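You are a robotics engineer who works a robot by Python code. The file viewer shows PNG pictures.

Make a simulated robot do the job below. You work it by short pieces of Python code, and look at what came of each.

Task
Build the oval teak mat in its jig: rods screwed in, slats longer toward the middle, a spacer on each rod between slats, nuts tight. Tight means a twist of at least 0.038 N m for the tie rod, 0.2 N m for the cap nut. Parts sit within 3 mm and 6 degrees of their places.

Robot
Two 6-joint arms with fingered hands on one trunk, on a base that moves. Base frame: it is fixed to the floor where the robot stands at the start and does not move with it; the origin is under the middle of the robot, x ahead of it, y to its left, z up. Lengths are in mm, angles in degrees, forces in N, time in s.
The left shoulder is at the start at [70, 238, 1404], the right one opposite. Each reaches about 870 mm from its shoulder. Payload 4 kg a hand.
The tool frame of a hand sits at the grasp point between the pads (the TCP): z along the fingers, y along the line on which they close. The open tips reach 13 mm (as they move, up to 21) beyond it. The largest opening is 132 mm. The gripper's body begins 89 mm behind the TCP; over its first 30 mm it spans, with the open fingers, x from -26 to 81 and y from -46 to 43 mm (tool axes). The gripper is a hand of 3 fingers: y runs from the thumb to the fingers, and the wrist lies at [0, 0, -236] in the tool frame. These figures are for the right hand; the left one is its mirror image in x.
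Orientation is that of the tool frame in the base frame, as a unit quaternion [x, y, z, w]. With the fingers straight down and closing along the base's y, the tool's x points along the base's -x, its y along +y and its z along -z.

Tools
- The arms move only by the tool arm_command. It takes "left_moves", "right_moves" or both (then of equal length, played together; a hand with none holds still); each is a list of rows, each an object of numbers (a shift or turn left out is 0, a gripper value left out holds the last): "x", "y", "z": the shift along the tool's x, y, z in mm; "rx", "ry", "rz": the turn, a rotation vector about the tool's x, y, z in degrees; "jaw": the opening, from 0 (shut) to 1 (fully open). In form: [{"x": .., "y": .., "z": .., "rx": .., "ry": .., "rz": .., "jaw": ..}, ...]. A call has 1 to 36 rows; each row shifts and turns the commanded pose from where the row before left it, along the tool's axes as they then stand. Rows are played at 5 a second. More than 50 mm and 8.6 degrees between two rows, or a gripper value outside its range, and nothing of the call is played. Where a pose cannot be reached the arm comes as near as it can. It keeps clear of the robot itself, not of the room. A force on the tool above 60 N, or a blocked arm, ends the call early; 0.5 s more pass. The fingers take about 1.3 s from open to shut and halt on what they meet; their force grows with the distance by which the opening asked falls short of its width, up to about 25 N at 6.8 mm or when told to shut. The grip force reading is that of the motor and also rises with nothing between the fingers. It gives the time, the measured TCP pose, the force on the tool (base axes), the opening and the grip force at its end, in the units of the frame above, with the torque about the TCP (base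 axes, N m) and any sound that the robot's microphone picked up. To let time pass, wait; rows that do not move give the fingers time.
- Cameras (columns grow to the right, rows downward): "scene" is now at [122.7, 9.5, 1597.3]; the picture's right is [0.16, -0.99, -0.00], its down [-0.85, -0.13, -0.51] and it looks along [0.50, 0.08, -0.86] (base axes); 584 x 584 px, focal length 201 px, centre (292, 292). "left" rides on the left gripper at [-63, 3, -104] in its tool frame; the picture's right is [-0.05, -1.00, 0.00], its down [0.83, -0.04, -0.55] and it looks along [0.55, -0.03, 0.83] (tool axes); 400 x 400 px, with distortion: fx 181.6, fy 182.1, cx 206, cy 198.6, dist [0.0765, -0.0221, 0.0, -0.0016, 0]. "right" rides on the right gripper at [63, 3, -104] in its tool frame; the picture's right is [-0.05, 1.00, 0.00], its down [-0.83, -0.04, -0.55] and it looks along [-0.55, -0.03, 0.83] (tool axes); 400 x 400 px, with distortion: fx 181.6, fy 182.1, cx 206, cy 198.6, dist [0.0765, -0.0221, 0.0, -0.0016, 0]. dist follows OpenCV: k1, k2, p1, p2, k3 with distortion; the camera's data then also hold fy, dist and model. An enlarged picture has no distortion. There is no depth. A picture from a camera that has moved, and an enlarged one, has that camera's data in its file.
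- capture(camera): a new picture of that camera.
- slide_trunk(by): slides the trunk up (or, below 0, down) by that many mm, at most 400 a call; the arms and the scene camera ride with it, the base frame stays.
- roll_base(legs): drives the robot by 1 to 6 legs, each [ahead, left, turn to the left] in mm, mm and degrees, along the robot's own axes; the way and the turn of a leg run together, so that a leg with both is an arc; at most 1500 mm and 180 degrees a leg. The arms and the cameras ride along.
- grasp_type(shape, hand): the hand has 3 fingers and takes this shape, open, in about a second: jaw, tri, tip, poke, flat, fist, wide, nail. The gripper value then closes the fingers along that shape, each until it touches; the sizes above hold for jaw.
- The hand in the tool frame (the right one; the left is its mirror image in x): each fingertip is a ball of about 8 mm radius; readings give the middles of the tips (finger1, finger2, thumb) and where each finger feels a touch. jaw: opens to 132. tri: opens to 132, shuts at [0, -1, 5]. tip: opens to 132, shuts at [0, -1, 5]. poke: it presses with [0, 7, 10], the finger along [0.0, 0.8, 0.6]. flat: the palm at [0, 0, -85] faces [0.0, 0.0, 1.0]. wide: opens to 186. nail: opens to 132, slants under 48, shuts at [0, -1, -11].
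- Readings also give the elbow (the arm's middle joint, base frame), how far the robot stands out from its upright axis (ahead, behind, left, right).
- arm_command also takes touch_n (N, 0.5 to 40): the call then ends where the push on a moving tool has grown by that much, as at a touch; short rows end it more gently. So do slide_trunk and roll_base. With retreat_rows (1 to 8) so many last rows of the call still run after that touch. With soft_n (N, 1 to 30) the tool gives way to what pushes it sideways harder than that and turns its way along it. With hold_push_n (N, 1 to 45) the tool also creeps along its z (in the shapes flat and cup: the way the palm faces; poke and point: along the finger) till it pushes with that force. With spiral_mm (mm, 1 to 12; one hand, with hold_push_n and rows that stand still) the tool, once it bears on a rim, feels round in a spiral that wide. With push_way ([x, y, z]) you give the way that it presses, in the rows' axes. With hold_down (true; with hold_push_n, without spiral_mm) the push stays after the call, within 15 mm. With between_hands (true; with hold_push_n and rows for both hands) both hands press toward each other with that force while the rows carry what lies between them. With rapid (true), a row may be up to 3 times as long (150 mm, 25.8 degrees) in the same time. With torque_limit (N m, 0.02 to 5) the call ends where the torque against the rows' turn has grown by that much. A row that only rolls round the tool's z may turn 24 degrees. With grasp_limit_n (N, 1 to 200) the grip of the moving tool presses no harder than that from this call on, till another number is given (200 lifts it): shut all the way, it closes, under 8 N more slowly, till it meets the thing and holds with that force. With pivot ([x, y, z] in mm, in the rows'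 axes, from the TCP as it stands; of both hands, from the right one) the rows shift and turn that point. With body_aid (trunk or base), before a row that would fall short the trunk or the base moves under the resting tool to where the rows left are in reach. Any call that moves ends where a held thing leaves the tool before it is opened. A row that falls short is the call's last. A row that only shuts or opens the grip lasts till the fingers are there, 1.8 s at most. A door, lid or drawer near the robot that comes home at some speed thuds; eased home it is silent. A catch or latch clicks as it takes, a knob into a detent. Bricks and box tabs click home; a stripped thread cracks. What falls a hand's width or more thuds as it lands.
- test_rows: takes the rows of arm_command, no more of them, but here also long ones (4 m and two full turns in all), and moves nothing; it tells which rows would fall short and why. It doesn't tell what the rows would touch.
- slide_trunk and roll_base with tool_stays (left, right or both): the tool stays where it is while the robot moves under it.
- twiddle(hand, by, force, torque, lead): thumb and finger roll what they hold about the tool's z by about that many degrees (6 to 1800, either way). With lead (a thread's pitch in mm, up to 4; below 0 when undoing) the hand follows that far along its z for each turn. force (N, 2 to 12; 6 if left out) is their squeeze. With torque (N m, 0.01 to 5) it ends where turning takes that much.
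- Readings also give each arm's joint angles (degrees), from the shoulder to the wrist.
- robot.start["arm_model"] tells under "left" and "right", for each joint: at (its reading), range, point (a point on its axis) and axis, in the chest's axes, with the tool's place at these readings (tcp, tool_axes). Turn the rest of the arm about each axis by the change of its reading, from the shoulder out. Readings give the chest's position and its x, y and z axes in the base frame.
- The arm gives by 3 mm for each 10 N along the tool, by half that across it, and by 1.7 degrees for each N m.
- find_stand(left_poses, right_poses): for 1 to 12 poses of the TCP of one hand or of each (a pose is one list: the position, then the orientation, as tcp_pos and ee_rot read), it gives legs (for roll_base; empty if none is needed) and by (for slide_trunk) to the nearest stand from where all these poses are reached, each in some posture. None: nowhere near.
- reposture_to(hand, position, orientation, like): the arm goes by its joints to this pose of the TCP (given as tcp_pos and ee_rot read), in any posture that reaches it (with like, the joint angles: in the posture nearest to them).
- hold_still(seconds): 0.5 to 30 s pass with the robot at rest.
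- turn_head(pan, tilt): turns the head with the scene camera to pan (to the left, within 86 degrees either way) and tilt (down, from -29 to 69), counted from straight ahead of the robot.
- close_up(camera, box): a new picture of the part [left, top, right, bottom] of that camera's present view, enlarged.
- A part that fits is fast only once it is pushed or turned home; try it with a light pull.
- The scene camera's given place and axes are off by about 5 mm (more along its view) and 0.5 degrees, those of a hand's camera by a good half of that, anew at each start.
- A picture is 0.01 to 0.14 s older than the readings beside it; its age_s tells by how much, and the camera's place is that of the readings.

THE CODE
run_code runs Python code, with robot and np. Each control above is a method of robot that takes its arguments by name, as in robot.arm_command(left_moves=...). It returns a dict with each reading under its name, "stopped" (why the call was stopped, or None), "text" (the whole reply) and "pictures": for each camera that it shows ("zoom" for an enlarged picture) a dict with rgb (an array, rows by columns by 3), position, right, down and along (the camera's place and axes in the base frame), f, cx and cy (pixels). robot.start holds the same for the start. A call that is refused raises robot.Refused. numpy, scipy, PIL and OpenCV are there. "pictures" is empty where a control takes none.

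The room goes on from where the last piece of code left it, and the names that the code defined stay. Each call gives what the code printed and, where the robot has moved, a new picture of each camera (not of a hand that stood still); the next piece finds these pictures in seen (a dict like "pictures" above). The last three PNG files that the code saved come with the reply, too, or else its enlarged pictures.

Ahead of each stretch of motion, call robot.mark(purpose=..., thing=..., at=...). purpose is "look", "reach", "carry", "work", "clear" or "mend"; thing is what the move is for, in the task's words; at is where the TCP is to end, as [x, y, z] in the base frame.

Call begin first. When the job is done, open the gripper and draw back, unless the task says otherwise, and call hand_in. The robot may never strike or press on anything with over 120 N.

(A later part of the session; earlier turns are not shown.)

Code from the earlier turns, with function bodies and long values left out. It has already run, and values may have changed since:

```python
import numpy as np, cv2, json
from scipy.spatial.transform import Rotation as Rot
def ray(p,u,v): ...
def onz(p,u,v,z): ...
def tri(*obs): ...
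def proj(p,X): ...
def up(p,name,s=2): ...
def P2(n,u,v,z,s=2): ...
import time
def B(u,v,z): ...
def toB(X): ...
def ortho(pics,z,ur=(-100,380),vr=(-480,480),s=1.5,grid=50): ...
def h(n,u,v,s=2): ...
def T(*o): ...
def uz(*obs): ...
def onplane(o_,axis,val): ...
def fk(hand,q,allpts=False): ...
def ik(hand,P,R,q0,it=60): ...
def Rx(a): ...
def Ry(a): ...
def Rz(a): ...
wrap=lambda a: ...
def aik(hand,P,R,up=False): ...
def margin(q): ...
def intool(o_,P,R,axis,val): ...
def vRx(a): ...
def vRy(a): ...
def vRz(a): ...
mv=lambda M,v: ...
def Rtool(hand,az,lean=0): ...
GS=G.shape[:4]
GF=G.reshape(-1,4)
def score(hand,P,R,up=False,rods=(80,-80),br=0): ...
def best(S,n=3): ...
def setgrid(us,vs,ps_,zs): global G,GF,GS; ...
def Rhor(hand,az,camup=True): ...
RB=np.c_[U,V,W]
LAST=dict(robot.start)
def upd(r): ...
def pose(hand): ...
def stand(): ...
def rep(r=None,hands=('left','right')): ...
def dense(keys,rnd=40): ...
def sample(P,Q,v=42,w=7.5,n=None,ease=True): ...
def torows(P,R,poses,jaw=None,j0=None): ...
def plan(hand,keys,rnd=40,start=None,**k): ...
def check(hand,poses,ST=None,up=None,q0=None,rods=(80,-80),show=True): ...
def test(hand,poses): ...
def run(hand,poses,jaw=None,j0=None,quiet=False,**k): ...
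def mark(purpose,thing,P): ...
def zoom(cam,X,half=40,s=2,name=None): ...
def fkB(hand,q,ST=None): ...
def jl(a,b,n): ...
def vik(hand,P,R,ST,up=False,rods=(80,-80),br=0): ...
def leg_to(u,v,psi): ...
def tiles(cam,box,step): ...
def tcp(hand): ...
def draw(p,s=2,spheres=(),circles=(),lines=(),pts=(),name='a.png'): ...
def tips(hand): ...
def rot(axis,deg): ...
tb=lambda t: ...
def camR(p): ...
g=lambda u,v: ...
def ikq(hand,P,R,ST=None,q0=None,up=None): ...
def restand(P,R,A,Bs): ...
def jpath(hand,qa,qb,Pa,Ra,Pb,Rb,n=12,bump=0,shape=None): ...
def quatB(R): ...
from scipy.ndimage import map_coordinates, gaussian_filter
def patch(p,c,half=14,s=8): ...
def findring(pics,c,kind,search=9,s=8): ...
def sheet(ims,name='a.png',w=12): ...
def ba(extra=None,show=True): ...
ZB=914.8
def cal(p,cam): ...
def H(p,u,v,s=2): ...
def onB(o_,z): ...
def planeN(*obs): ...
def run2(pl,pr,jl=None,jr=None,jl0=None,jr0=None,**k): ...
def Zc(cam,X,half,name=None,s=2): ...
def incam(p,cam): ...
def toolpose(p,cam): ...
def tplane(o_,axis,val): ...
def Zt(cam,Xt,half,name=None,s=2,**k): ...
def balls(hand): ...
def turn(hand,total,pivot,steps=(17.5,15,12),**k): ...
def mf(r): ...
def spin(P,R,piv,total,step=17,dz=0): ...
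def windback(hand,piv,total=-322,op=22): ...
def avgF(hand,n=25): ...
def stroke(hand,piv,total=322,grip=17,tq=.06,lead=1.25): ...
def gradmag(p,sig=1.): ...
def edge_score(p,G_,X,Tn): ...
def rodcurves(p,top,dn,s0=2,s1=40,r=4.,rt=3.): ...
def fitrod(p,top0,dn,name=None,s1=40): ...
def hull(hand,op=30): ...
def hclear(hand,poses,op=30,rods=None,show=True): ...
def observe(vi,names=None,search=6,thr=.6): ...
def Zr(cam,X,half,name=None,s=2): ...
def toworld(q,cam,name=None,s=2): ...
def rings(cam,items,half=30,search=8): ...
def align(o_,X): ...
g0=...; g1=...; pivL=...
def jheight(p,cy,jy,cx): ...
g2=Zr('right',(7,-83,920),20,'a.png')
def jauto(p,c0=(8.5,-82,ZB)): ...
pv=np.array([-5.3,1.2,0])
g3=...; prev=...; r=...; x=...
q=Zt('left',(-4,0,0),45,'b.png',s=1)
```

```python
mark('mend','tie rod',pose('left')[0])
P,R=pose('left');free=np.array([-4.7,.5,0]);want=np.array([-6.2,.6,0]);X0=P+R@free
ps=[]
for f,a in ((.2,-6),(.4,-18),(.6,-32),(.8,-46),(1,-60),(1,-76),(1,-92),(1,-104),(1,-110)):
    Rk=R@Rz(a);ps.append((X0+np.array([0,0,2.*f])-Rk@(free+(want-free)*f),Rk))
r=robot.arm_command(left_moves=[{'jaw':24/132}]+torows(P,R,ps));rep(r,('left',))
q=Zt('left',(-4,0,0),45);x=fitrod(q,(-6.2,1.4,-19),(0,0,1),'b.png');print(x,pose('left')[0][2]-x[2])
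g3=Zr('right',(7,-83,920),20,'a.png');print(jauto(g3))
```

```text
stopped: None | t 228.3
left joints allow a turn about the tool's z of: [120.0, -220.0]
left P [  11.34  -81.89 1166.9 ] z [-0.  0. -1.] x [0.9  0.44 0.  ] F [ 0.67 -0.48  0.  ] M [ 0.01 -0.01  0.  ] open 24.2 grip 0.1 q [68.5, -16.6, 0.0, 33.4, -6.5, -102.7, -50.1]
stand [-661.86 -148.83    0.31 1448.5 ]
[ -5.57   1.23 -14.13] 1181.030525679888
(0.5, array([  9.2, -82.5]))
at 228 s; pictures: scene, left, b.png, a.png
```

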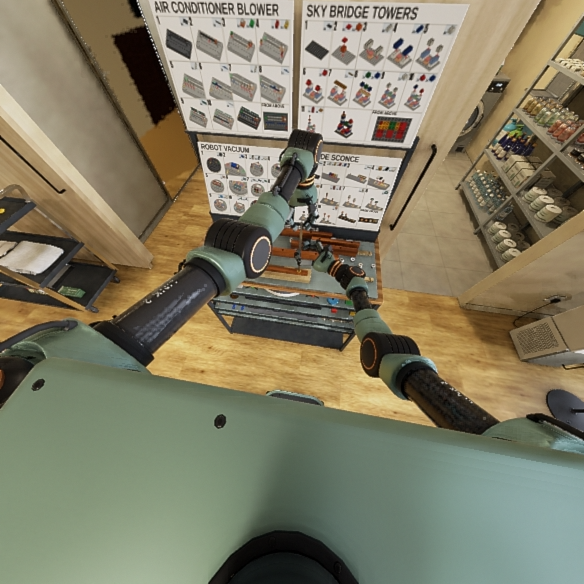

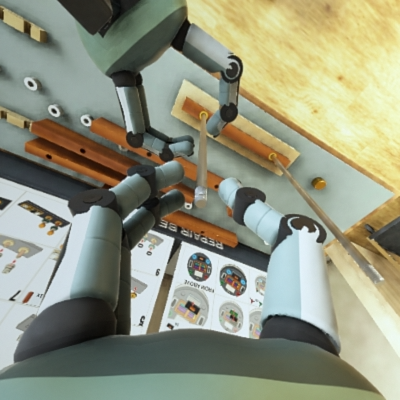

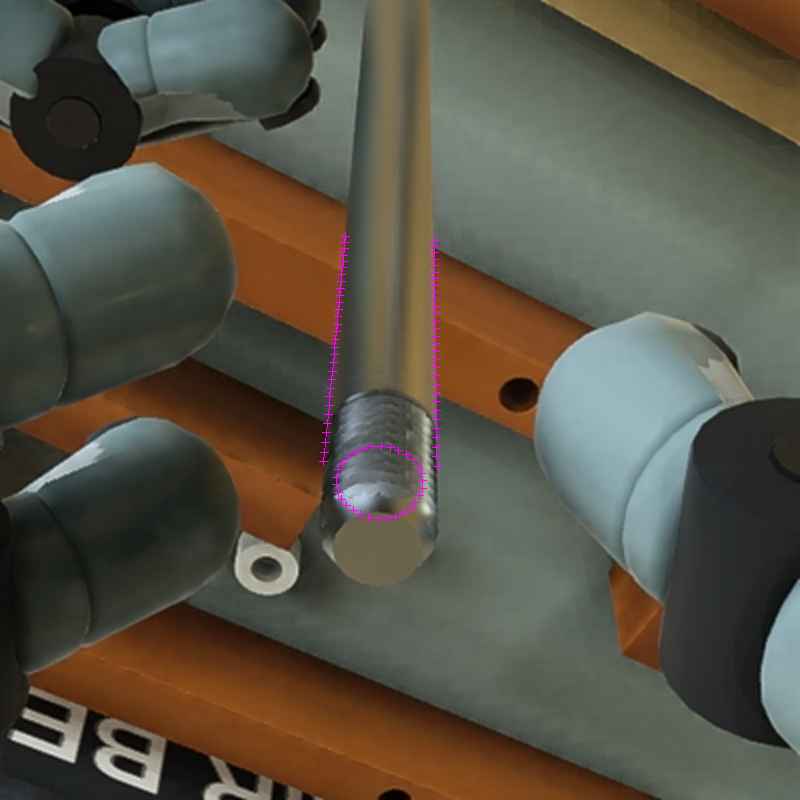

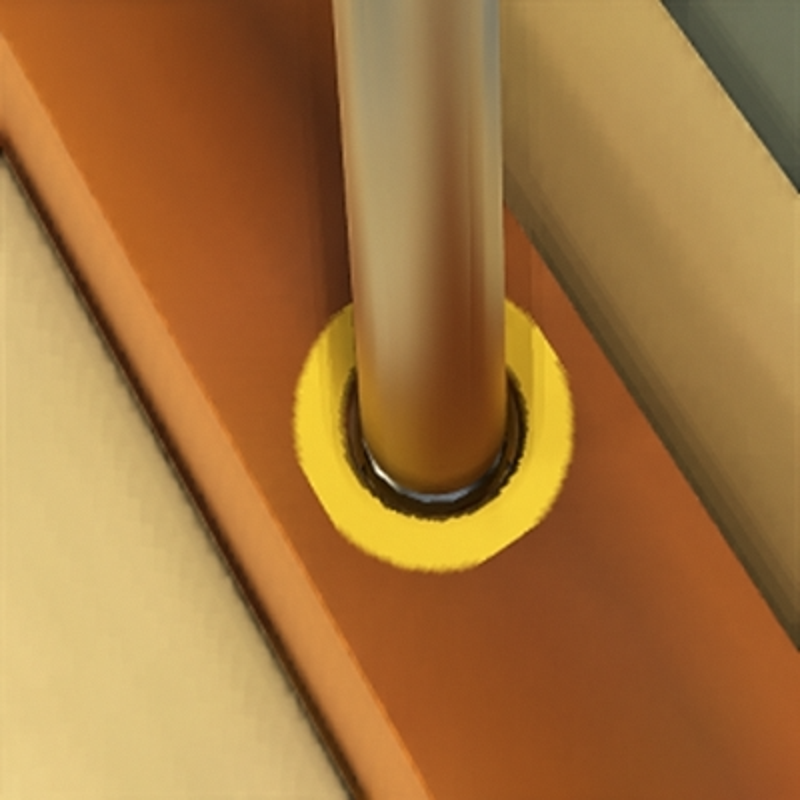

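```python
x0=tplane(H(q,378,549),2,-20);x=fitrod(q,x0,(0,0,1),'b.png');print(x0,x,pose('left')[0][2]-x[2])
mark('work','tie rod',pose('left')[0])
dx=np.clip(x[0]+6.0,-1.5,1.5)
r=robot.arm_command(left_moves=[{'x':float(dx)},{'jaw':0}],grasp_limit_n=200);upd(r);print(r['left_grasp_force'],r.get('left_touch'),r['left_moment'])
cs=[t for t in (r.get('left_touch') or []) if t]
if len(cs)>=2 and r['left_grasp_force']>15:
    c=np.mean(cs,0);P,R=pose('left')
    r=robot.arm_command(left_moves=[{'rz':4,'z':.014}]*24,pivot=[float(c[0]),float(c[1]),0],torque_limit=.05);rep(r,('left',));print(r.get('left_touch'))
    print('turned',np.degrees(Rot.from_matrix(R.T@pose('left')[1]).as_rotvec()))
    g3=Zr('right',(7,-83,920),20);print(jauto(g3));q=Zt('left',(-4,0,0),45,'a.png',s=1)
```

```text
[ -4.06   1.11 -20.  ] [ -5.21   1.2  -21.66] 1188.5607188573233
24.7 [[-9.2, 3.6, 4.6], None, [-1.3, -3.5, 2.9]] [-0.04, -0.01, 0.02]
stopped: None | t 236.3
left joints allow a turn about the tool's z of: [20.0, -310.0]
left P [   8.83  -89.82 1169.3 ] z [-0.01  0.   -1.  ] x [ 0.34 -0.94 -0.  ] F [-1.32 -1.41  0.6 ] M [ 0.05  0.04 -0.02] open 0.0 grip 24.9 q [68.9, -17.2, 0.0, 32.9, -6.2, -102.8, -145.3]
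stand [-661.86 -148.83    0.31 1449.1 ]
[None, None, [-9.0, -14.8, -16.0]]
turned [-0.43 -0.41 95.91]
(0.5, array([ 12.84, -77.74]))
at 236 s; pictures: scene, left, b.png, a.png
```

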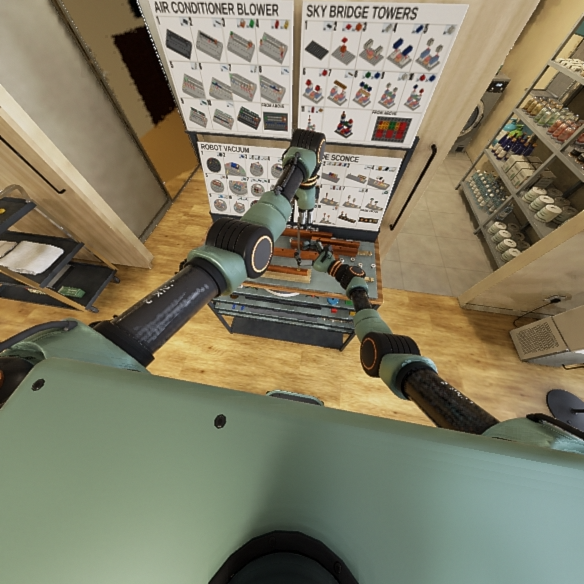

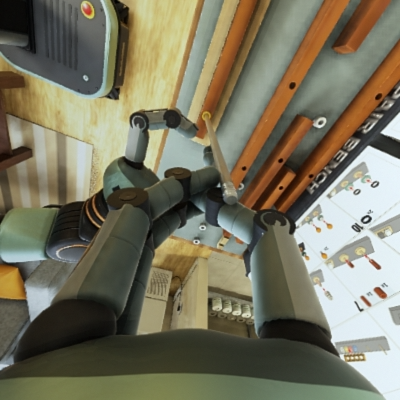

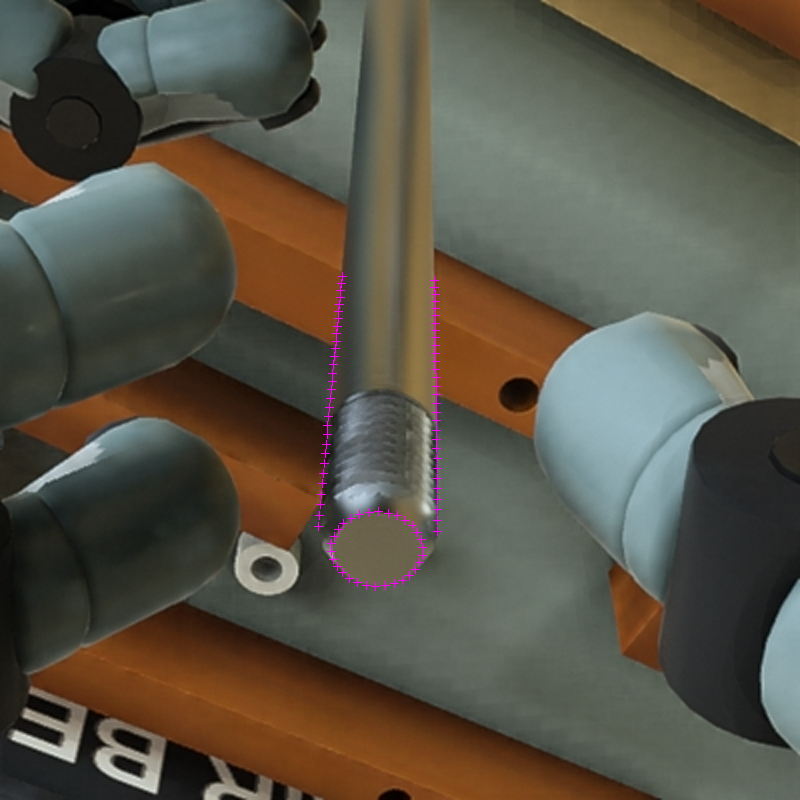

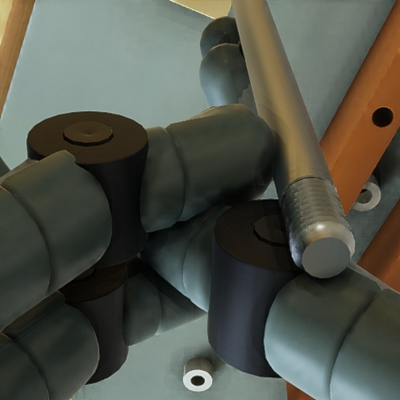

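```python
mark('mend','tie rod',pose('left')[0])
r=robot.arm_command(left_moves=[{'jaw':30/132}]);upd(r)
q=Zt('left',(-4,0,0),45);x=fitrod(q,(-6,1,-19.5),(0,0,1),'a.png');print(x,pose('left')[0][2]-x[2])
g3=Zr('right',(7,-83,920),20,'b.png');print(jauto(g3))
```

```text
[ -4.63   1.54 -19.37] 1187.4743706585
(0.45, array([  9.61, -82.28]))
at 238 s; pictures: scene, left, a.png, b.png
```

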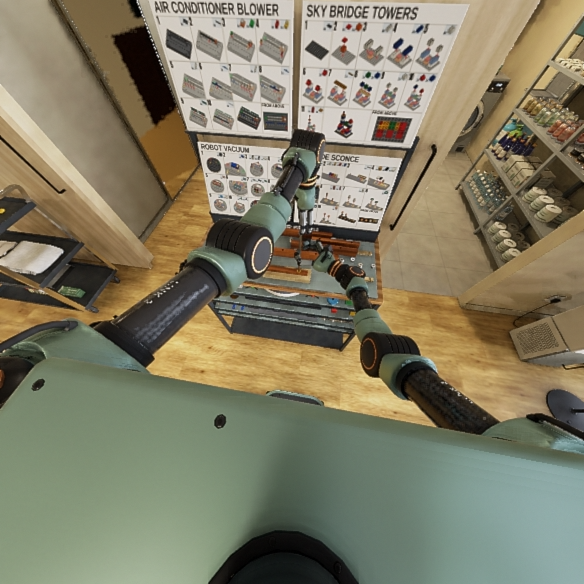

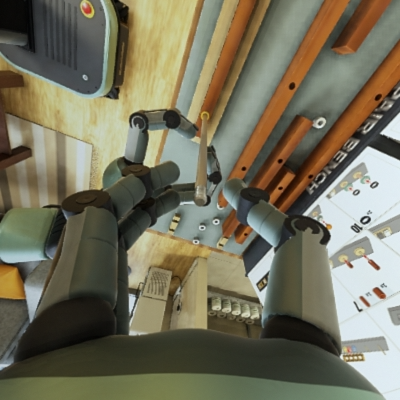

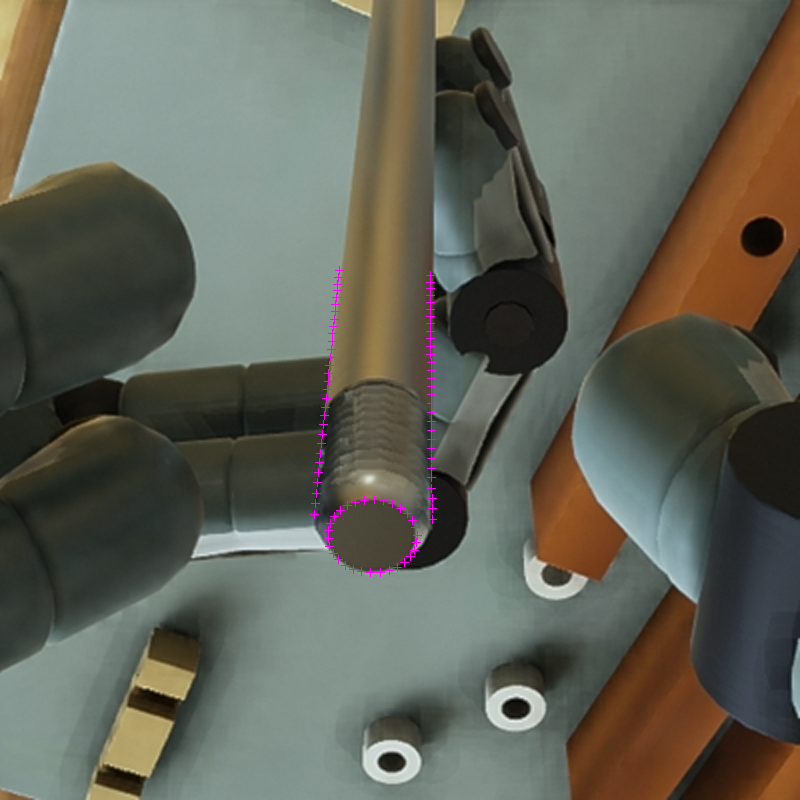

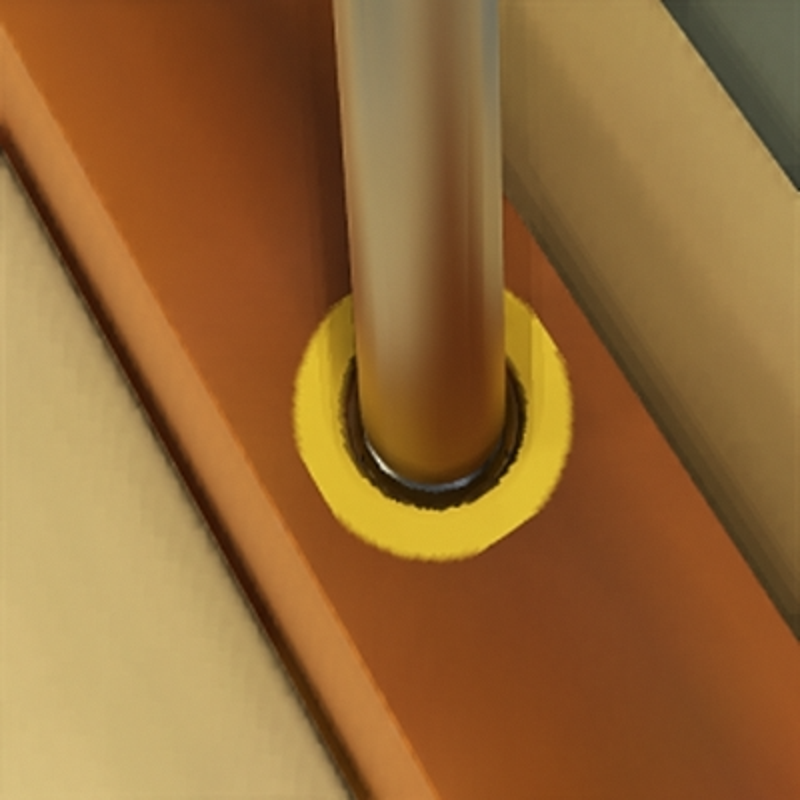

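```python
import inspect
print(pose('left'));print(pose('right'));print(stand())
```

```text
(array([   9.49,  -88.15, 1168.1 ]), array([[ 0.34, -0.94, -0.  ],
       [-0.94, -0.34, -0.  ],
       [ 0.  ,  0.  , -1.  ]]))
(array([  10.33,  -79.55, 1063.3 ]), array([[ 0.01,  0.86,  0.51],
       [ 0.02, -0.51,  0.86],
       [ 1.  ,  0.  , -0.02]]))
[-661.86 -148.83    0.31 1449.1 ]
at 238 s; pictures: none, as the robot has not moved
```

```python
P,R=pose('left');print(LAST['left_joint angles'],LAST['left_opening'],LAST['left_fingertips'])
rod=P+R@np.array([-4.63,1.54,-19.4])
ps=[];n=8
for k in range(1,n+1):
    t=k/n;t=t*t*(3-2*t)*.5+t*.5
    Rk=R@Rz(-80*t);ps.append((rod-Rk@np.array([-4.63+(6+4.63)*t,1.54+(0.8-1.54)*t,-19.4]),Rk))
rows=torows(P,R,ps);print(np.array([[r[k] for k in('x','y','z','rx','ry','rz')] for r in rows]).round(1))
check('left',ps,rods=())
```

```text
[68.6, -17.2, 0.0, 33.5, -6.2, -102.9, -145.3] 29.9 [[-11.1, 22.7, 4.8], [11.9, 23.6, 5.9], [-0.2, -23.9, 4.1]]
[[ -1.1  -0.4   0.    0.   -0.   -6.7]
 [ -1.5  -0.3  -0.    0.    0.   -9.5]
 [ -1.8  -0.1   0.   -0.    0.  -11.4]
 [ -1.9   0.3  -0.   -0.   -0.  -12.3]
 [ -1.8   0.6   0.    0.    0.  -12.3]
 [ -1.6   0.9  -0.   -0.   -0.  -11.4]
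 [ -1.3   0.9  -0.   -0.   -0.   -9.5]
 [ -0.9   0.8   0.   -0.    0.   -6.7]]
left 8 rows; min margin 2.2 (row 0) clearance 176, max jump 12; end q [  66.  -17.    0.   38.   -7. -105.  -66.]
at 238 s; pictures: none, as the robot has not moved
```

```python
mark('reach','tie rod',ps[-1][0])
r=run('left',ps,jaw=22/132,j0=30/132)
print(LAST['left_fingertips'])
q=Zt('left',np.array([6,0.8,-12.]),45,'a.png',spheres=balls('left'))
x=fitrod(q,[6,0.8,-19.4],[0,0,1],'b.png',s1=15);print(x)
```

```text
stopped: None | t 240.1
left joints allow a turn about the tool's z of: [100.0, -230.0]
left P [   1.78  -84.01 1166.4 ] z [-0. -0. -1.] x [ 0.98  0.18 -0.  ] F [-1.07 -1.08  0.4 ] M [-0.01  0.03 -0.03] open 21.1 grip 0.0 q [64.5, -17.5, 0.0, 41.1, -7.7, -106.5, -66.1]
stand [-661.86 -148.83    0.31 1449.1 ]
[[-12.1, 18.9, 4.5], [12.4, 20.1, 5.9], [-0.2, -20.2, 4.4]]
[  7.3    1.33 -13.65]
at 240 s; pictures: scene, left, a.png, b.png
```

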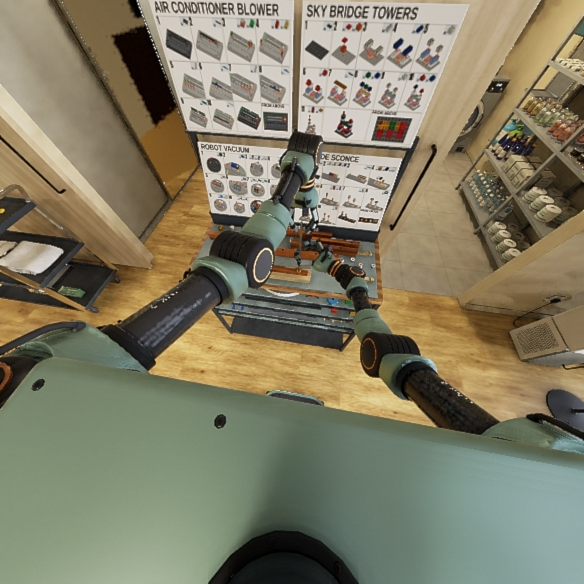

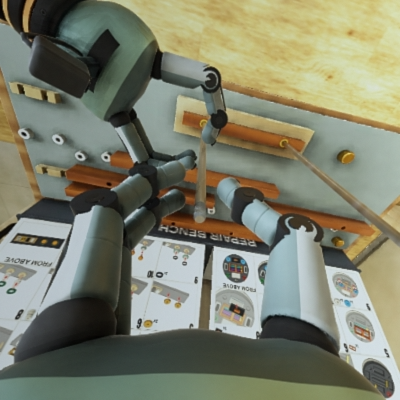

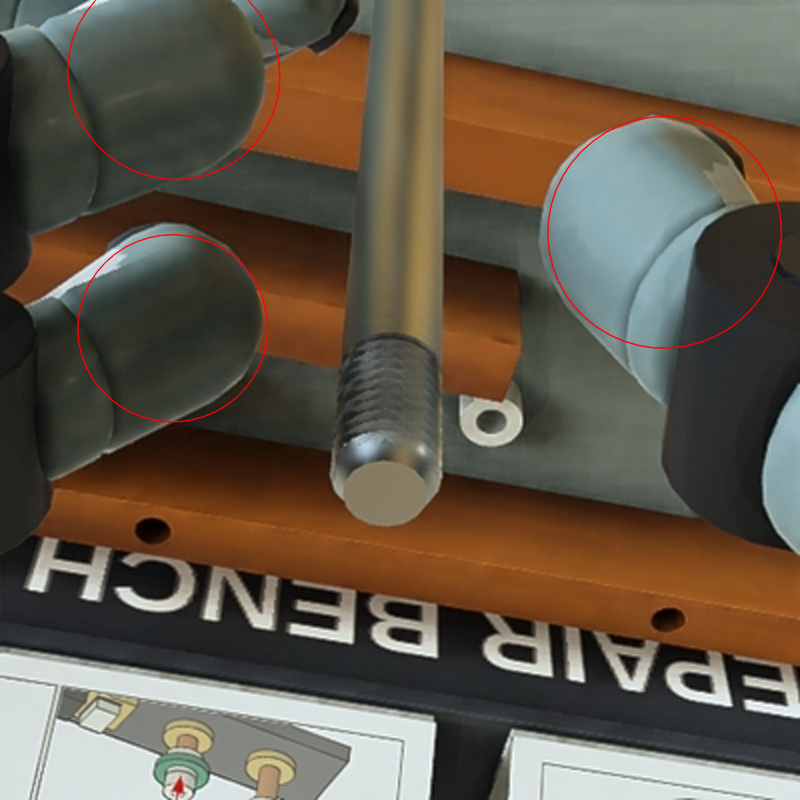

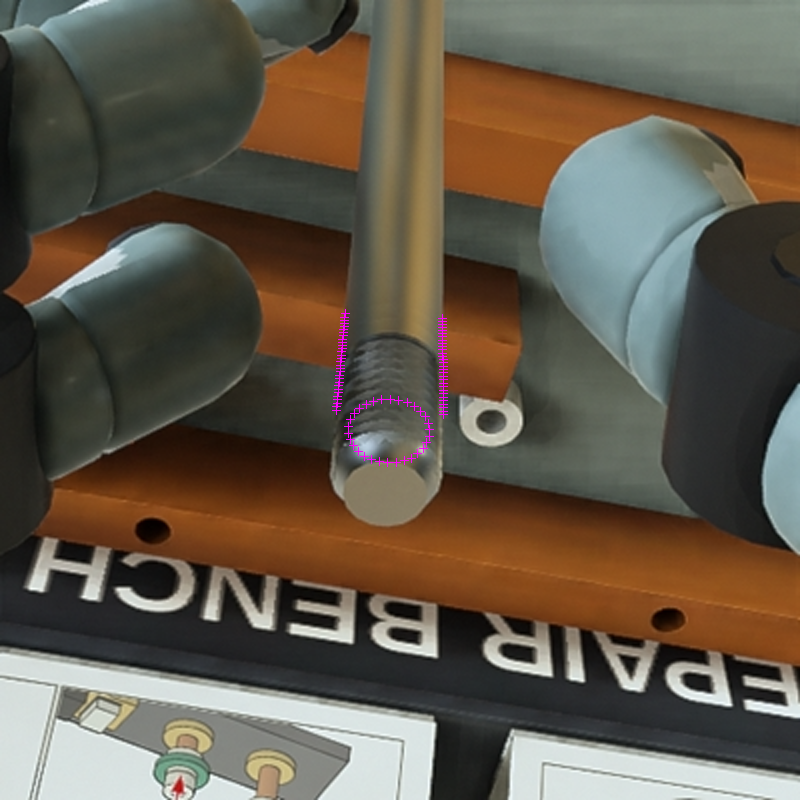

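```python
for zz in (-18,-19.4,-21,-22.5):
    print(zz,tplane(H(q,386,493),2,zz))
x0=tplane(H(q,386,493),2,-20.5)
x=fitrod(q,x0,[0,0,1],'b.png',s1=35);print(x)
```

```text
-18 [  9.61   1.32 -18.  ]
-19.4 [  8.43   1.32 -19.4 ]
-21 [  7.08   1.32 -21.  ]
-22.5 [  5.81   1.32 -22.5 ]
[  6.9    1.36 -21.33]
at 240 s; pictures: b.png
```

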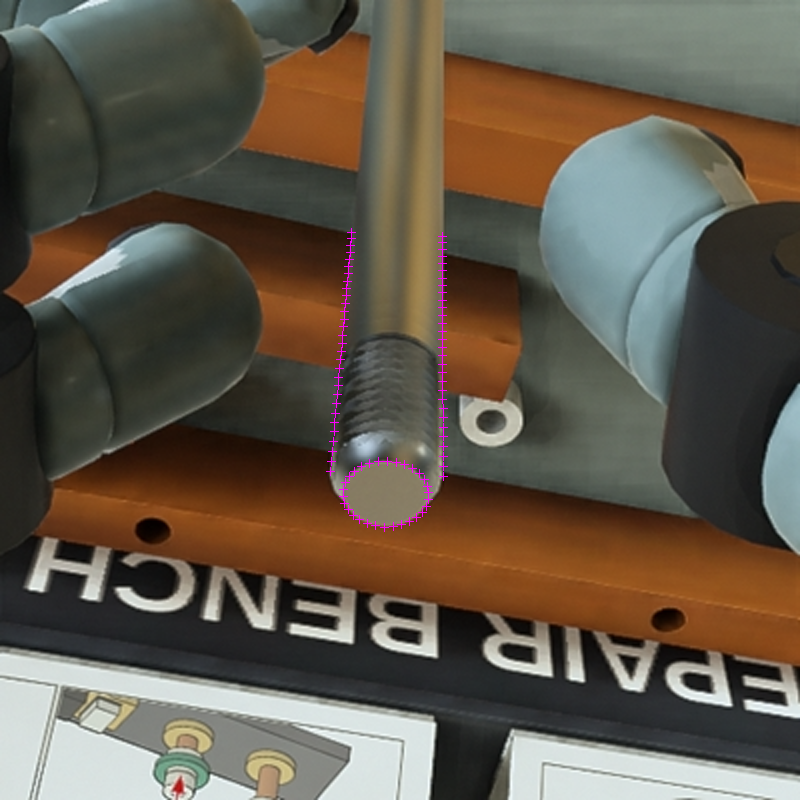

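```python
mark('work','tie rod',pose('left')[0])
r=robot.arm_command(left_moves=[{'x':0.8,'y':0.8},{'jaw':0}],grasp_limit_n=200);rep(r,('left',));print(r.get('left_touch'),LAST['left_fingertips'])
r=robot.hold_still(seconds=0.5);upd(r);print(mf(r),r['left_grasp_force'],r.get('left_touch'))
q=Zt('left',np.array([6,0.8,-12.]),45,'a.png',spheres=balls('left'))
```

```text
stopped: None | t 242.5
left joints allow a turn about the tool's z of: [100.0, -230.0]
left P [   2.08  -84.88 1167.  ] z [-0.01  0.   -1.  ] x [ 0.98  0.17 -0.01] F [-0.74  0.3   0.3 ] M [-0.04  0.01 -0.06] open 0.1 grip 25.2 q [65.2, -17.5, 0.0, 39.9, -7.5, -105.9, -66.1]
stand [-661.86 -148.83    0.31 1449.6 ]
[None, [9.4, 4.0, 4.7], [1.5, -2.7, 2.7]] [[-11.4, -0.8, 0.9], [12.0, 10.0, 5.2], [0.5, -6.6, 3.5]]
['left_mean force: [-0.1, 0.62, -0.4]', 'right_mean force: [0.02, 0.02, 0.16]'] 11.1 [None, [10.1, 4.3, 5.3], [2.5, -2.4, 2.9]]
at 243 s; pictures: scene, left, a.png
```

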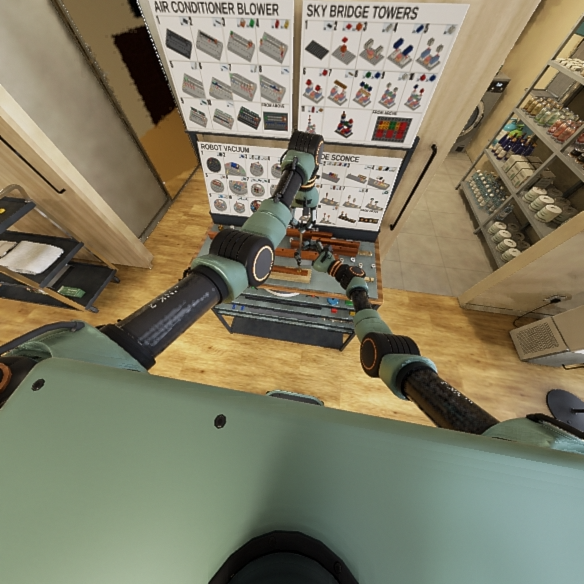

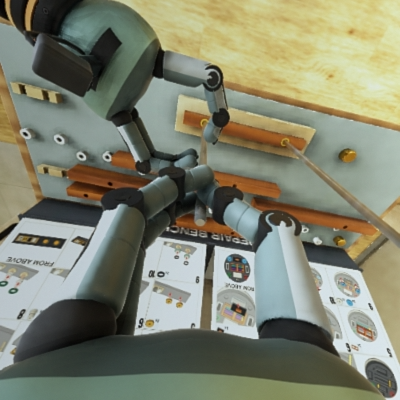

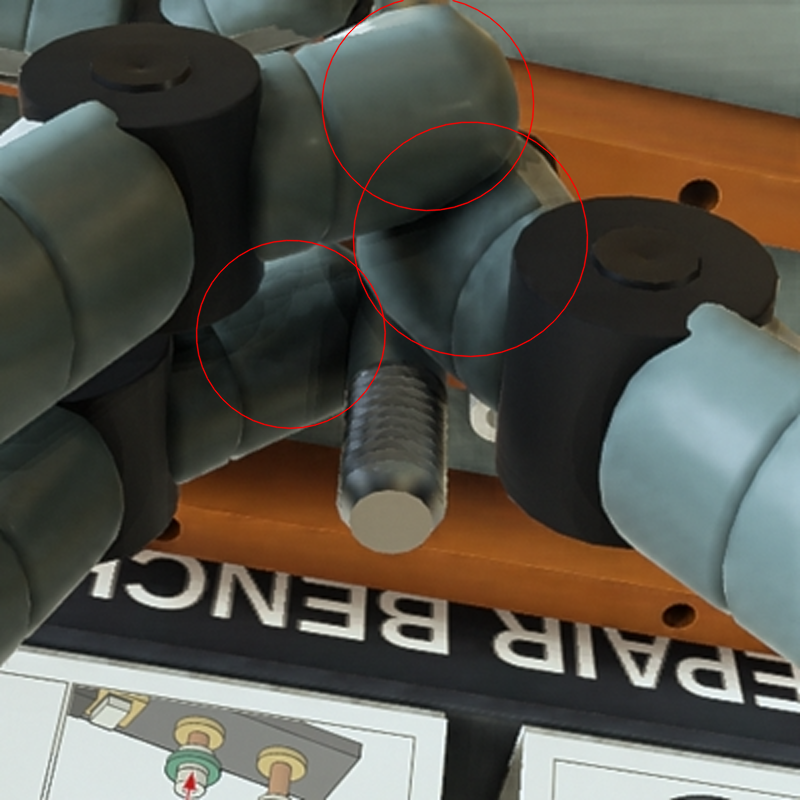

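```python
r=robot.arm_command(left_moves=[{'jaw':0}],grasp_limit_n=24);upd(r);print(r['left_grasp_force'],r.get('left_touch'))
t=[x for x in r['left_touch'] if x is not None];piv=np.mean(t,0);print(piv,RB.T@np.array(r['left_moment']))
if r['left_grasp_force']>15 and len(t)==2:
    r=robot.arm_command(left_moves=[{'rz':4.}]*11,pivot=[float(x) for x in piv],torque_limit=0.05);rep(r,('left',));print(r['text'][:900]);print(r.get('left_touch'),LAST['left_fingertips'])
```

```text
10.7 [None, [9.9, 2.4, 6.4], [2.7, -3.6, 3.3]]
[ 6.3  -0.6   4.85] [ 0.02 -0.01  0.01]
at 243 s; pictures: scene
```

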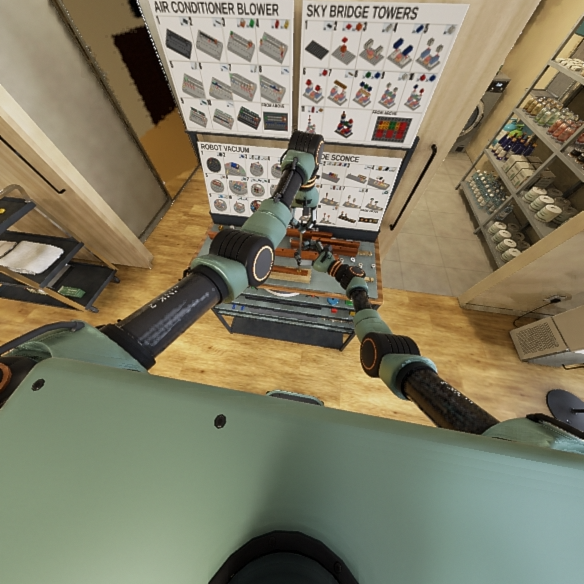

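```python
r=robot.arm_command(left_moves=[{'rz':4.,'jaw':0}]*10,pivot=[6.3,0.3,4.5],torque_limit=0.05,grasp_limit_n=200);rep(r,('left',));print(r['text'][:500]);print(r.get('left_touch'),LAST['left_fingertips'])
q=Zt('left',np.array([6,0.8,-12.]),45,'a.png',spheres=balls('left'))
print(jauto(Zr('right',(7,-83,920),20,'b.png')))
```

```text
stopped: None | t 246.0
left joints allow a turn about the tool's z of: [60.0, -270.0]
left P [   1.85  -83.28 1167.4 ] z [-0. -0. -1.] x [ 0.87 -0.5   0.  ] F [-0.28 -1.5  -0.5 ] M [-0.02  0.05 -0.07] open 0.1 grip 25.0 q [64.9, -17.1, 0.0, 40.5, -7.4, -106.1, -106.3]
stand [-661.86 -148.83    0.31 1449.9 ]
clock: 246.0
left_tcp_pos: [484.2, -96.0, 1167.4]
left_ee_rot: [0.998, -0.07, 0.0, 0.002]
left_force: [0.3, -1.5, -0.5]
left_moment: [-0.04, 0.04, -0.07]
left_opening: 0.1
left_grasp_force: 25.0
left_shape: tip
left_fingertips: [[-10.8, 0.9, 2.6], [12.3, 2.4, 3.4], [0.4, -0.7, 1.5]]
left_joint angles: [64.9, -17.1, 0.0, 40.5, -7.4, -106.1, -106.3]
left_elbow: [171.8, -137.6, 1347.1]
right_tcp_pos: [489.3, -89.4, 1064.1]
right_ee_rot: [0.542, 0.465, 0.532, -0.455]
right_force: [1.0, 0.1, -0.6]
ri
None [[-10.8, 0.9, 2.6], [12.3, 2.4, 3.4], [0.4, -0.7, 1.5]]
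(0.35, array([  9.72, -81.3 ]))
at 246 s; pictures: scene, left, a.png, b.png
```

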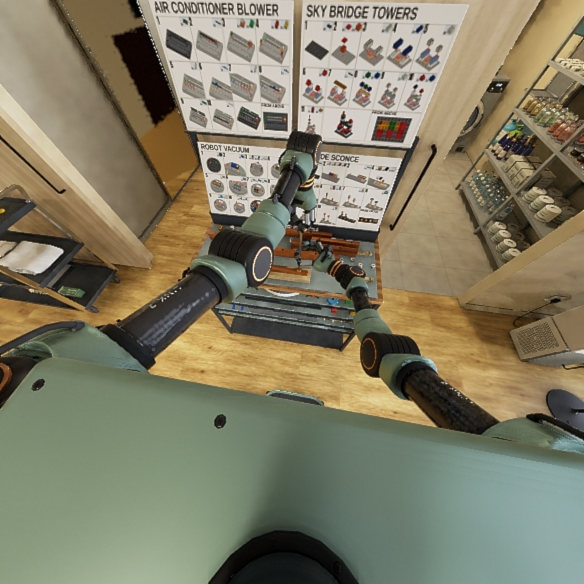

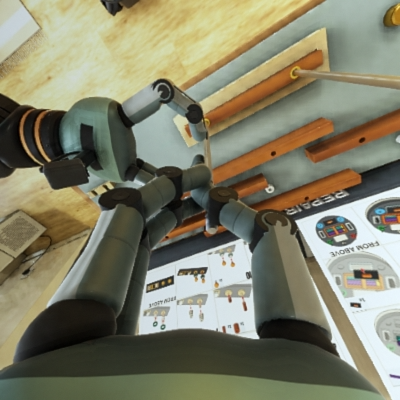

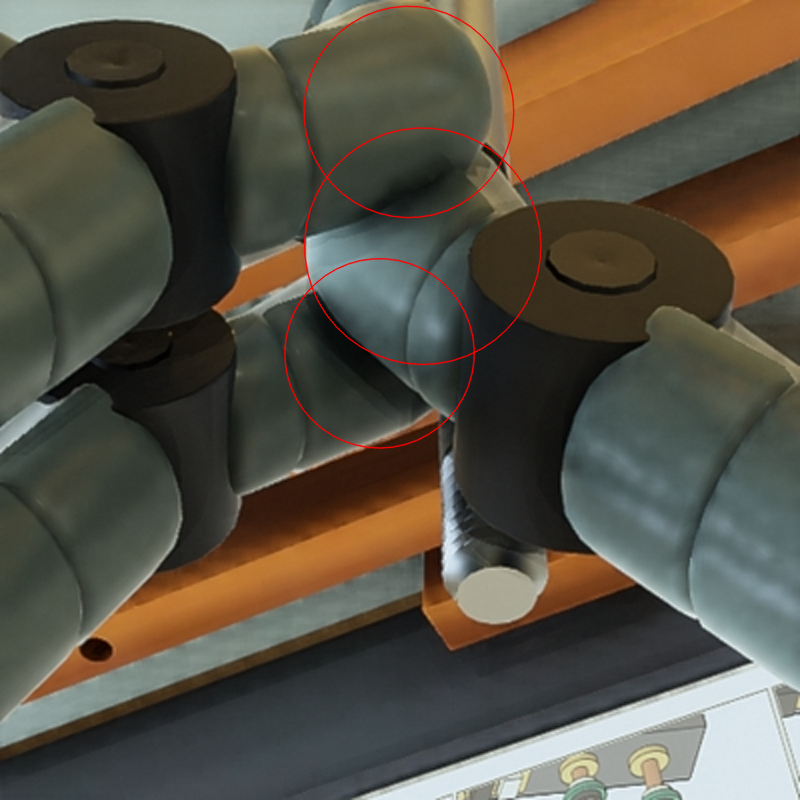

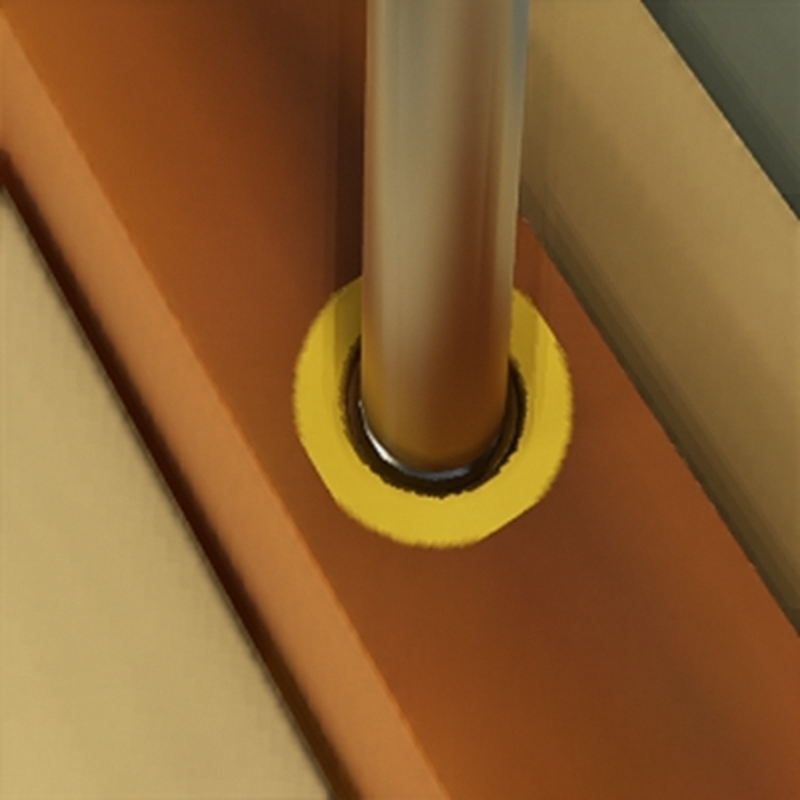

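```python
print(tplane(H(q,497,595),2,-21))
print(LAST['right_fingertips'],LAST['right_joint angles'],LAST['right_shape'],LAST['right_opening'])
q2=Zt('right',np.array([0,0,-10.]),90,'a.png',spheres=balls('right'))
P,R=pose('right');print(P,R)
print(R.T@(np.array([9.7,-81.3,914.8])-P))
Pl,Rl=pose('left');top=Pl+Rl@tplane(H(q,497,595),2,-21);print(top,R.T@(top-P))
```

```text
[ 16.38  -7.17 -21.  ]
[[11.8, 18.1, -8.8], [-11.5, 17.7, -10.5], [0.0, -19.2, -11.0]] [32.1, -10.1, 0.0, 39.1, 93.7, -53.1, -22.4] nail 19.3
[   9.03  -79.03 1064.1 ] [[ 0.01  0.86  0.51]
 [ 0.02 -0.51  0.86]
 [ 1.    0.   -0.02]]
[-149.3     1.5     1.36]
[  19.67  -85.1  1188.38] [124.24  12.44  -2.3 ]
at 246 s; pictures: a.png
```

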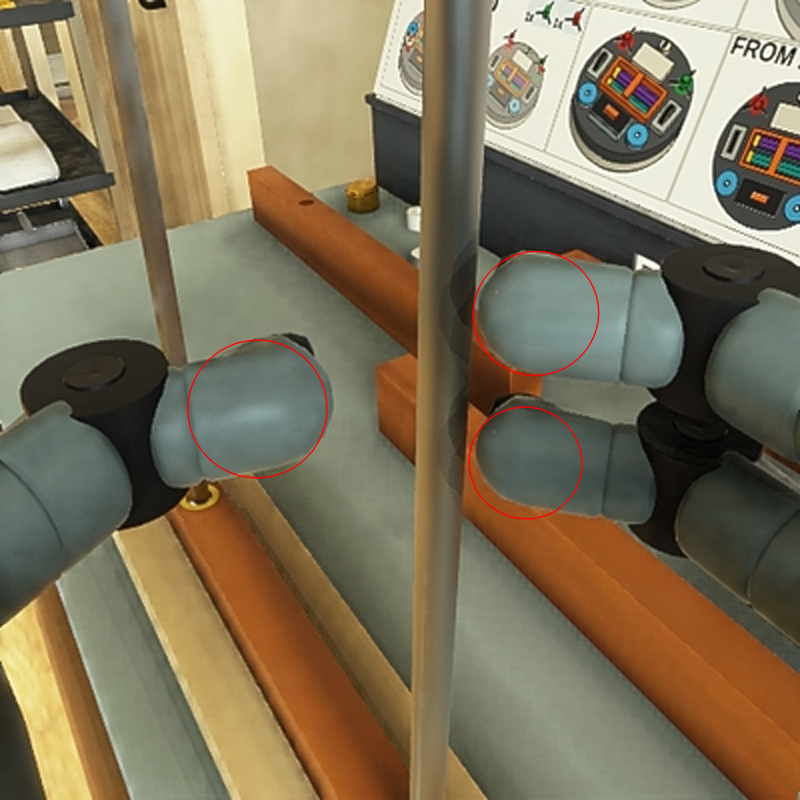

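```python
setgrid(np.arange(-640,-300,30),np.arange(-480,481,40),np.arange(-75,76,15),[1150,1250,1330,1410,1490]);print(GS,len(GF))
SPC={'s1':(-1.3,-297.2),'s2':(123.3,-427.6),'s3':(118.8,-366.5),'s4':(146.2,-329.3),'s5':(134.9,-276),'s6':(150.7,-201.5),'s7':(225.6,-12),'s8':(230.9,262.4),'s9':(265.8,324.5),'s10':(204,345)}
SLT={'A':(124.5,-68),'D':(267.5,-26),'B':(185.3,-181.5),'E':(175.5,251),'C':(228,-235.7)}
def sc2(hand,P,R,up,rods=(80,-80)): return np.maximum(score(hand,P,R,up,rods,0),score(hand,P,R,up,rods,1))
t0=time.time();FE={}
for hand in ('left','right'):
  for up_ in (False,True):
    F={}
    for nm,vv in (('L',77),('R',-83)):
        F['rod'+nm]=np.minimum(*[np.max([sc2(hand,(8,vv,zz),Rtool(hand,az,30),up_) for az in (-50,-25,0,25,50)],0) for zz in (1210,925)])
    for az in (90,-90):
        o=23*np.sign(az)
        jg=np.minimum(sc2(hand,(8,-3+o,1235),Rtool(hand,az),up_),sc2(hand,(8,-3+o,960),Rtool(hand,az),up_));F['jig',az]=jg
        for n,c in SLT.items(): F[n,az]=sc2(hand,(c[0],c[1]+o,900),Rtool(hand,az),up_)
    for n,c in SPC.items(): F[n]=np.max([sc2(hand,(*c,884),Rtool(hand,az,30),up_) for az in (-60,-30,0,30,60)],0)
    FE[hand,up_]=F
print(time.time()-t0)
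for key,F in FE.items():
    print('==',key)
    rods_=np.minimum(F['rodL'],F['rodR']);print('both rods',best(rods_,2))
    for n in SPC: print(n,best(np.minimum(rods_,F[n]),2))
    for n in SLT:
        for az in (90,-90): print(n,az,best(np.minimum(F['jig',az],F[n,az]),2))
```

```text
(12, 25, 11, 5) 16500
30.173453092575073
== ('left', False)
both rods [([-580, -400, 0, 1490], 17.5), ([-550, -400, 0, 1490], 17.1)]
s1 [([-550, -480, 0, 1490], 15.4), ([-580, -480, 0, 1410], 14.8)]
s2 [([-520, -480, 0, 1410], 9.3), ([-550, -480, 0, 1330], 6.6)]
s3 [([-520, -480, 0, 1410], 9.3), ([-550, -480, 0, 1410], 9.2)]
s4 [([-520, -480, 0, 1410], 9.3), ([-490, -480, 0, 1490], 8.5)]
s5 [([-490, -440, 0, 1490], 11.3), ([-550, -440, 0, 1410], 11.3)]
s6 [([-490, -440, 0, 1490], 11.4), ([-550, -440, 0, 1410], 11.4)]
s7 [([-370, -480, 15, 1330], 5.4), ([-430, -280, 0, 1490], 4.2)]
s8 [([-550, 320, -60, 1490], 12.5), ([-550, 360, -60, 1490], 10.9)]
s9 [([-520, 320, -60, 1490], 10.8), ([-490, 440, -75, 1490], 10.8)]
s10 [([-580, 320, -60, 1490], 13.5), ([-550, 320, -60, 1490], 12.5)]
A 90 [([-430, -240, -15, 1490], 0.8), ([-370, -200, -15, 1490], -0.6)]
A -90 [([-550, -40, -45, 1490], 1.1), ([-520, -40, -45, 1410], 0.5)]
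D 90 [([-370, -200, -15, 1490], -0.6), ([-430, -240, -15, 1410], -4.9)]
D -90 [([-460, -160, -30, 1410], 0.2), ([-400, 80, -60, 1490], -3.5)]
B 90 [([-370, -360, 0, 1490], 3.5), ([-400, -440, 0, 1490], 2.1)]
B -90 [([-430, -280, -15, 1490], 4.6), ([-460, -320, -15, 1410], 1.1)]
E 90 [([-370, -200, -15, 1490], -0.6), ([-580, 400, -45, 1330], -4.1)]
E -90 [([-520, -40, -45, 1410], 0.5), ([-460, -160, -30, 1410], 0.2)]
C 90 [([-340, -320, 0, 1490], -0.6), ([-370, -200, -15, 1490], -0.6)]
C -90 [([-370, -440, 0, 1410], -4.3), ([-460, -160, -30, 1410], -4.3)]
== ('left', True)
both rods [([-520, -480, 0, 1250], 13.3), ([-610, -160, -30, 1250], 13.1)]
s1 [([-640, -480, -15, 1150], 5.2), ([-610, -480, -15, 1150], 2.0)]
s2 [([-640, -480, -75, 1410], -12.3), ([-520, -440, -75, 1410], -13.3)]
s3 [([-490, 200, -75, 1250], -12.2), ([-520, 240, -75, 1150], -12.5)]
s4 [([-430, 160, -75, 1250], -6.5), ([-520, 240, -75, 1150], -8.1)]
s5 [([-610, -480, -15, 1150], -3.6), ([-460, 200, -75, 1250], -3.7)]
s6 [([-580, 120, -60, 1150], 2.5), ([-610, -480, -15, 1150], 2.0)]
s7 [([-580, 280, -75, 1250], 6.7), ([-580, 120, -60, 1250], 6.2)]
s8 [([-550, -160, -30, 1250], 7.5), ([-550, -120, -30, 1250], 6.9)]
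s9 [([-520, -120, -30, 1250], 4.9), ([-550, 0, -45, 1250], 4.4)]
s10 [([-460, -240, -15, 1250], 6.8), ([-520, -120, -30, 1250], 5.9)]
A 90 [([-370, 240, -75, 1330], 4.3), ([-400, 280, -75, 1330], 3.4)]
A -90 [([-400, 200, -75, 1330], 6.8), ([-430, 200, -75, 1330], 6.4)]
D 90 [([-370, 240, -75, 1330], 4.3), ([-400, 120, -60, 1330], 2.7)]
D -90 [([-460, 240, -75, 1250], 5.7), ([-400, 200, -75, 1330], 5.3)]
B 90 [([-370, 200, -75, 1330], -1.0), ([-340, 200, -75, 1330], -2.2)]
B -90 [([-400, 200, -75, 1250], -0.9), ([-370, 160, -75, 1330], -1.6)]
E 90 [([-460, -80, -30, 1330], 1.7), ([-370, -200, -15, 1330], 1.6)]
E -90 [([-370, -240, -15, 1330], 5.4), ([-610, -40, -45, 1250], 4.9)]
C 90 [([-370, 240, -75, 1250], -6.6), ([-340, 200, -75, 1330], -7.9)]
C -90 [([-370, 200, -75, 1250], -7.3), ([-550, -480, -75, 1410], -7.4)]
== ('right', False)
both rods [([-580, 400, 0, 1490], 17.4), ([-550, 400, 0, 1490], 16.6)]
s1 [([-640, -160, 45, 1490], 14.9), ([-640, 40, 30, 1490], 14.4)]
s2 [([-640, -200, 45, 1490], 13.7), ([-610, -280, 60, 1490], 13.6)]
s3 [([-640, -160, 45, 1490], 14.9), ([-640, -200, 45, 1490], 14.0)]
s4 [([-610, -280, 60, 1490], 13.6), ([-580, -320, 60, 1490], 13.3)]
s5 [([-640, -160, 45, 1490], 14.1), ([-640, -200, 45, 1490], 13.7)]
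s6 [([-610, -280, 60, 1490], 13.6), ([-580, -320, 60, 1490], 13.3)]
s7 [([-460, 320, 0, 1410], 6.6), ([-430, 280, 0, 1490], 5.7)]
s8 [([-520, 440, 0, 1330], 7.1), ([-400, 480, -15, 1410], 6.2)]
s9 [([-490, 480, 0, 1330], 5.6), ([-370, 480, -15, 1330], 5.4)]
s10 [([-490, 440, 0, 1410], 7.1), ([-520, 440, 0, 1330], 7.1)]
A 90 [([-370, 400, 0, 1490], 3.5), ([-490, 320, 15, 1490], 2.6)]
A -90 [([-400, 400, 0, 1490], -0.9), ([-400, 440, 0, 1410], -1.5)]
D 90 [([-370, 240, 15, 1490], -2.2), ([-400, -80, 60, 1490], -4.3)]
D -90 [([-370, 200, 15, 1490], -0.9), ([-430, 240, 15, 1410], -2.1)]
B 90 [([-490, 160, 30, 1490], 3.1), ([-550, 40, 45, 1410], 0.5)]
B -90 [([-370, 200, 15, 1490], -0.9), ([-430, 240, 15, 1410], -2.1)]
E 90 [([-430, 280, 15, 1490], 2.4), ([-370, 400, 0, 1490], -0.1)]
E -90 [([-400, 400, 0, 1490], 3.0), ([-370, 360, 0, 1490], 2.0)]
C 90 [([-370, 240, 15, 1490], -1.4), ([-520, -120, 60, 1490], -1.4)]
C -90 [([-370, 200, 15, 1490], -4.0), ([-370, 200, 15, 1410], -5.3)]
== ('right', True)
both rods [([-490, 440, 0, 1250], 13.5), ([-520, 480, 0, 1250], 13.3)]
s1 [([-490, 400, 0, 1250], 9.3), ([-640, 400, 15, 1150], 6.9)]
s2 [([-640, 160, 30, 1150], 5.2), ([-490, 240, 15, 1250], 4.5)]
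s3 [([-400, 320, 0, 1250], 6.0), ([-490, 240, 15, 1250], 5.9)]
s4 [([-580, 120, 30, 1250], 7.1), ([-520, 240, 15, 1250], 6.8)]
s5 [([-580, 120, 30, 1250], 8.1), ([-580, 320, 15, 1150], 7.7)]
s6 [([-580, 320, 15, 1150], 7.7), ([-520, 280, 15, 1250], 7.4)]
s7 [([-610, -120, 60, 1250], 6.5), ([-610, -280, 75, 1250], 5.8)]
s8 [([-430, -200, 75, 1250], -1.5), ([-460, -200, 75, 1250], -1.9)]
s9 [([-460, 480, 75, 1490], -9.1), ([-400, -160, 75, 1250], -9.5)]
s10 [([-430, -200, 75, 1250], -8.1), ([-460, -240, 75, 1150], -8.8)]
A 90 [([-550, -120, 60, 1330], 8.6), ([-460, 160, 30, 1330], 8.0)]
A -90 [([-400, 80, 30, 1330], 1.8), ([-430, -320, 75, 1330], 1.7)]
D 90 [([-430, -80, 60, 1330], 5.9), ([-400, -240, 75, 1330], 3.9)]
D -90 [([-400, -280, 75, 1330], 2.4), ([-400, -120, 60, 1330], 1.9)]
B 90 [([-460, 160, 30, 1330], 6.9), ([-520, 0, 45, 1330], 6.6)]
B -90 [([-430, 80, 30, 1330], 1.4), ([-460, 80, 30, 1330], 1.3)]
E 90 [([-370, -160, 75, 1330], -10.3), ([-340, -160, 75, 1250], -10.8)]
E -90 [([-310, -160, 75, 1330], -10.9), ([-430, -280, 75, 1150], -11.1)]
C 90 [([-610, -120, 60, 1250], 3.9), ([-550, -160, 60, 1330], 3.9)]
C -90 [([-400, 80, 30, 1330], 1.8), ([-430, 80, 30, 1330], 1.4)]
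at 246 s; pictures: none, as the robot has not moved
```

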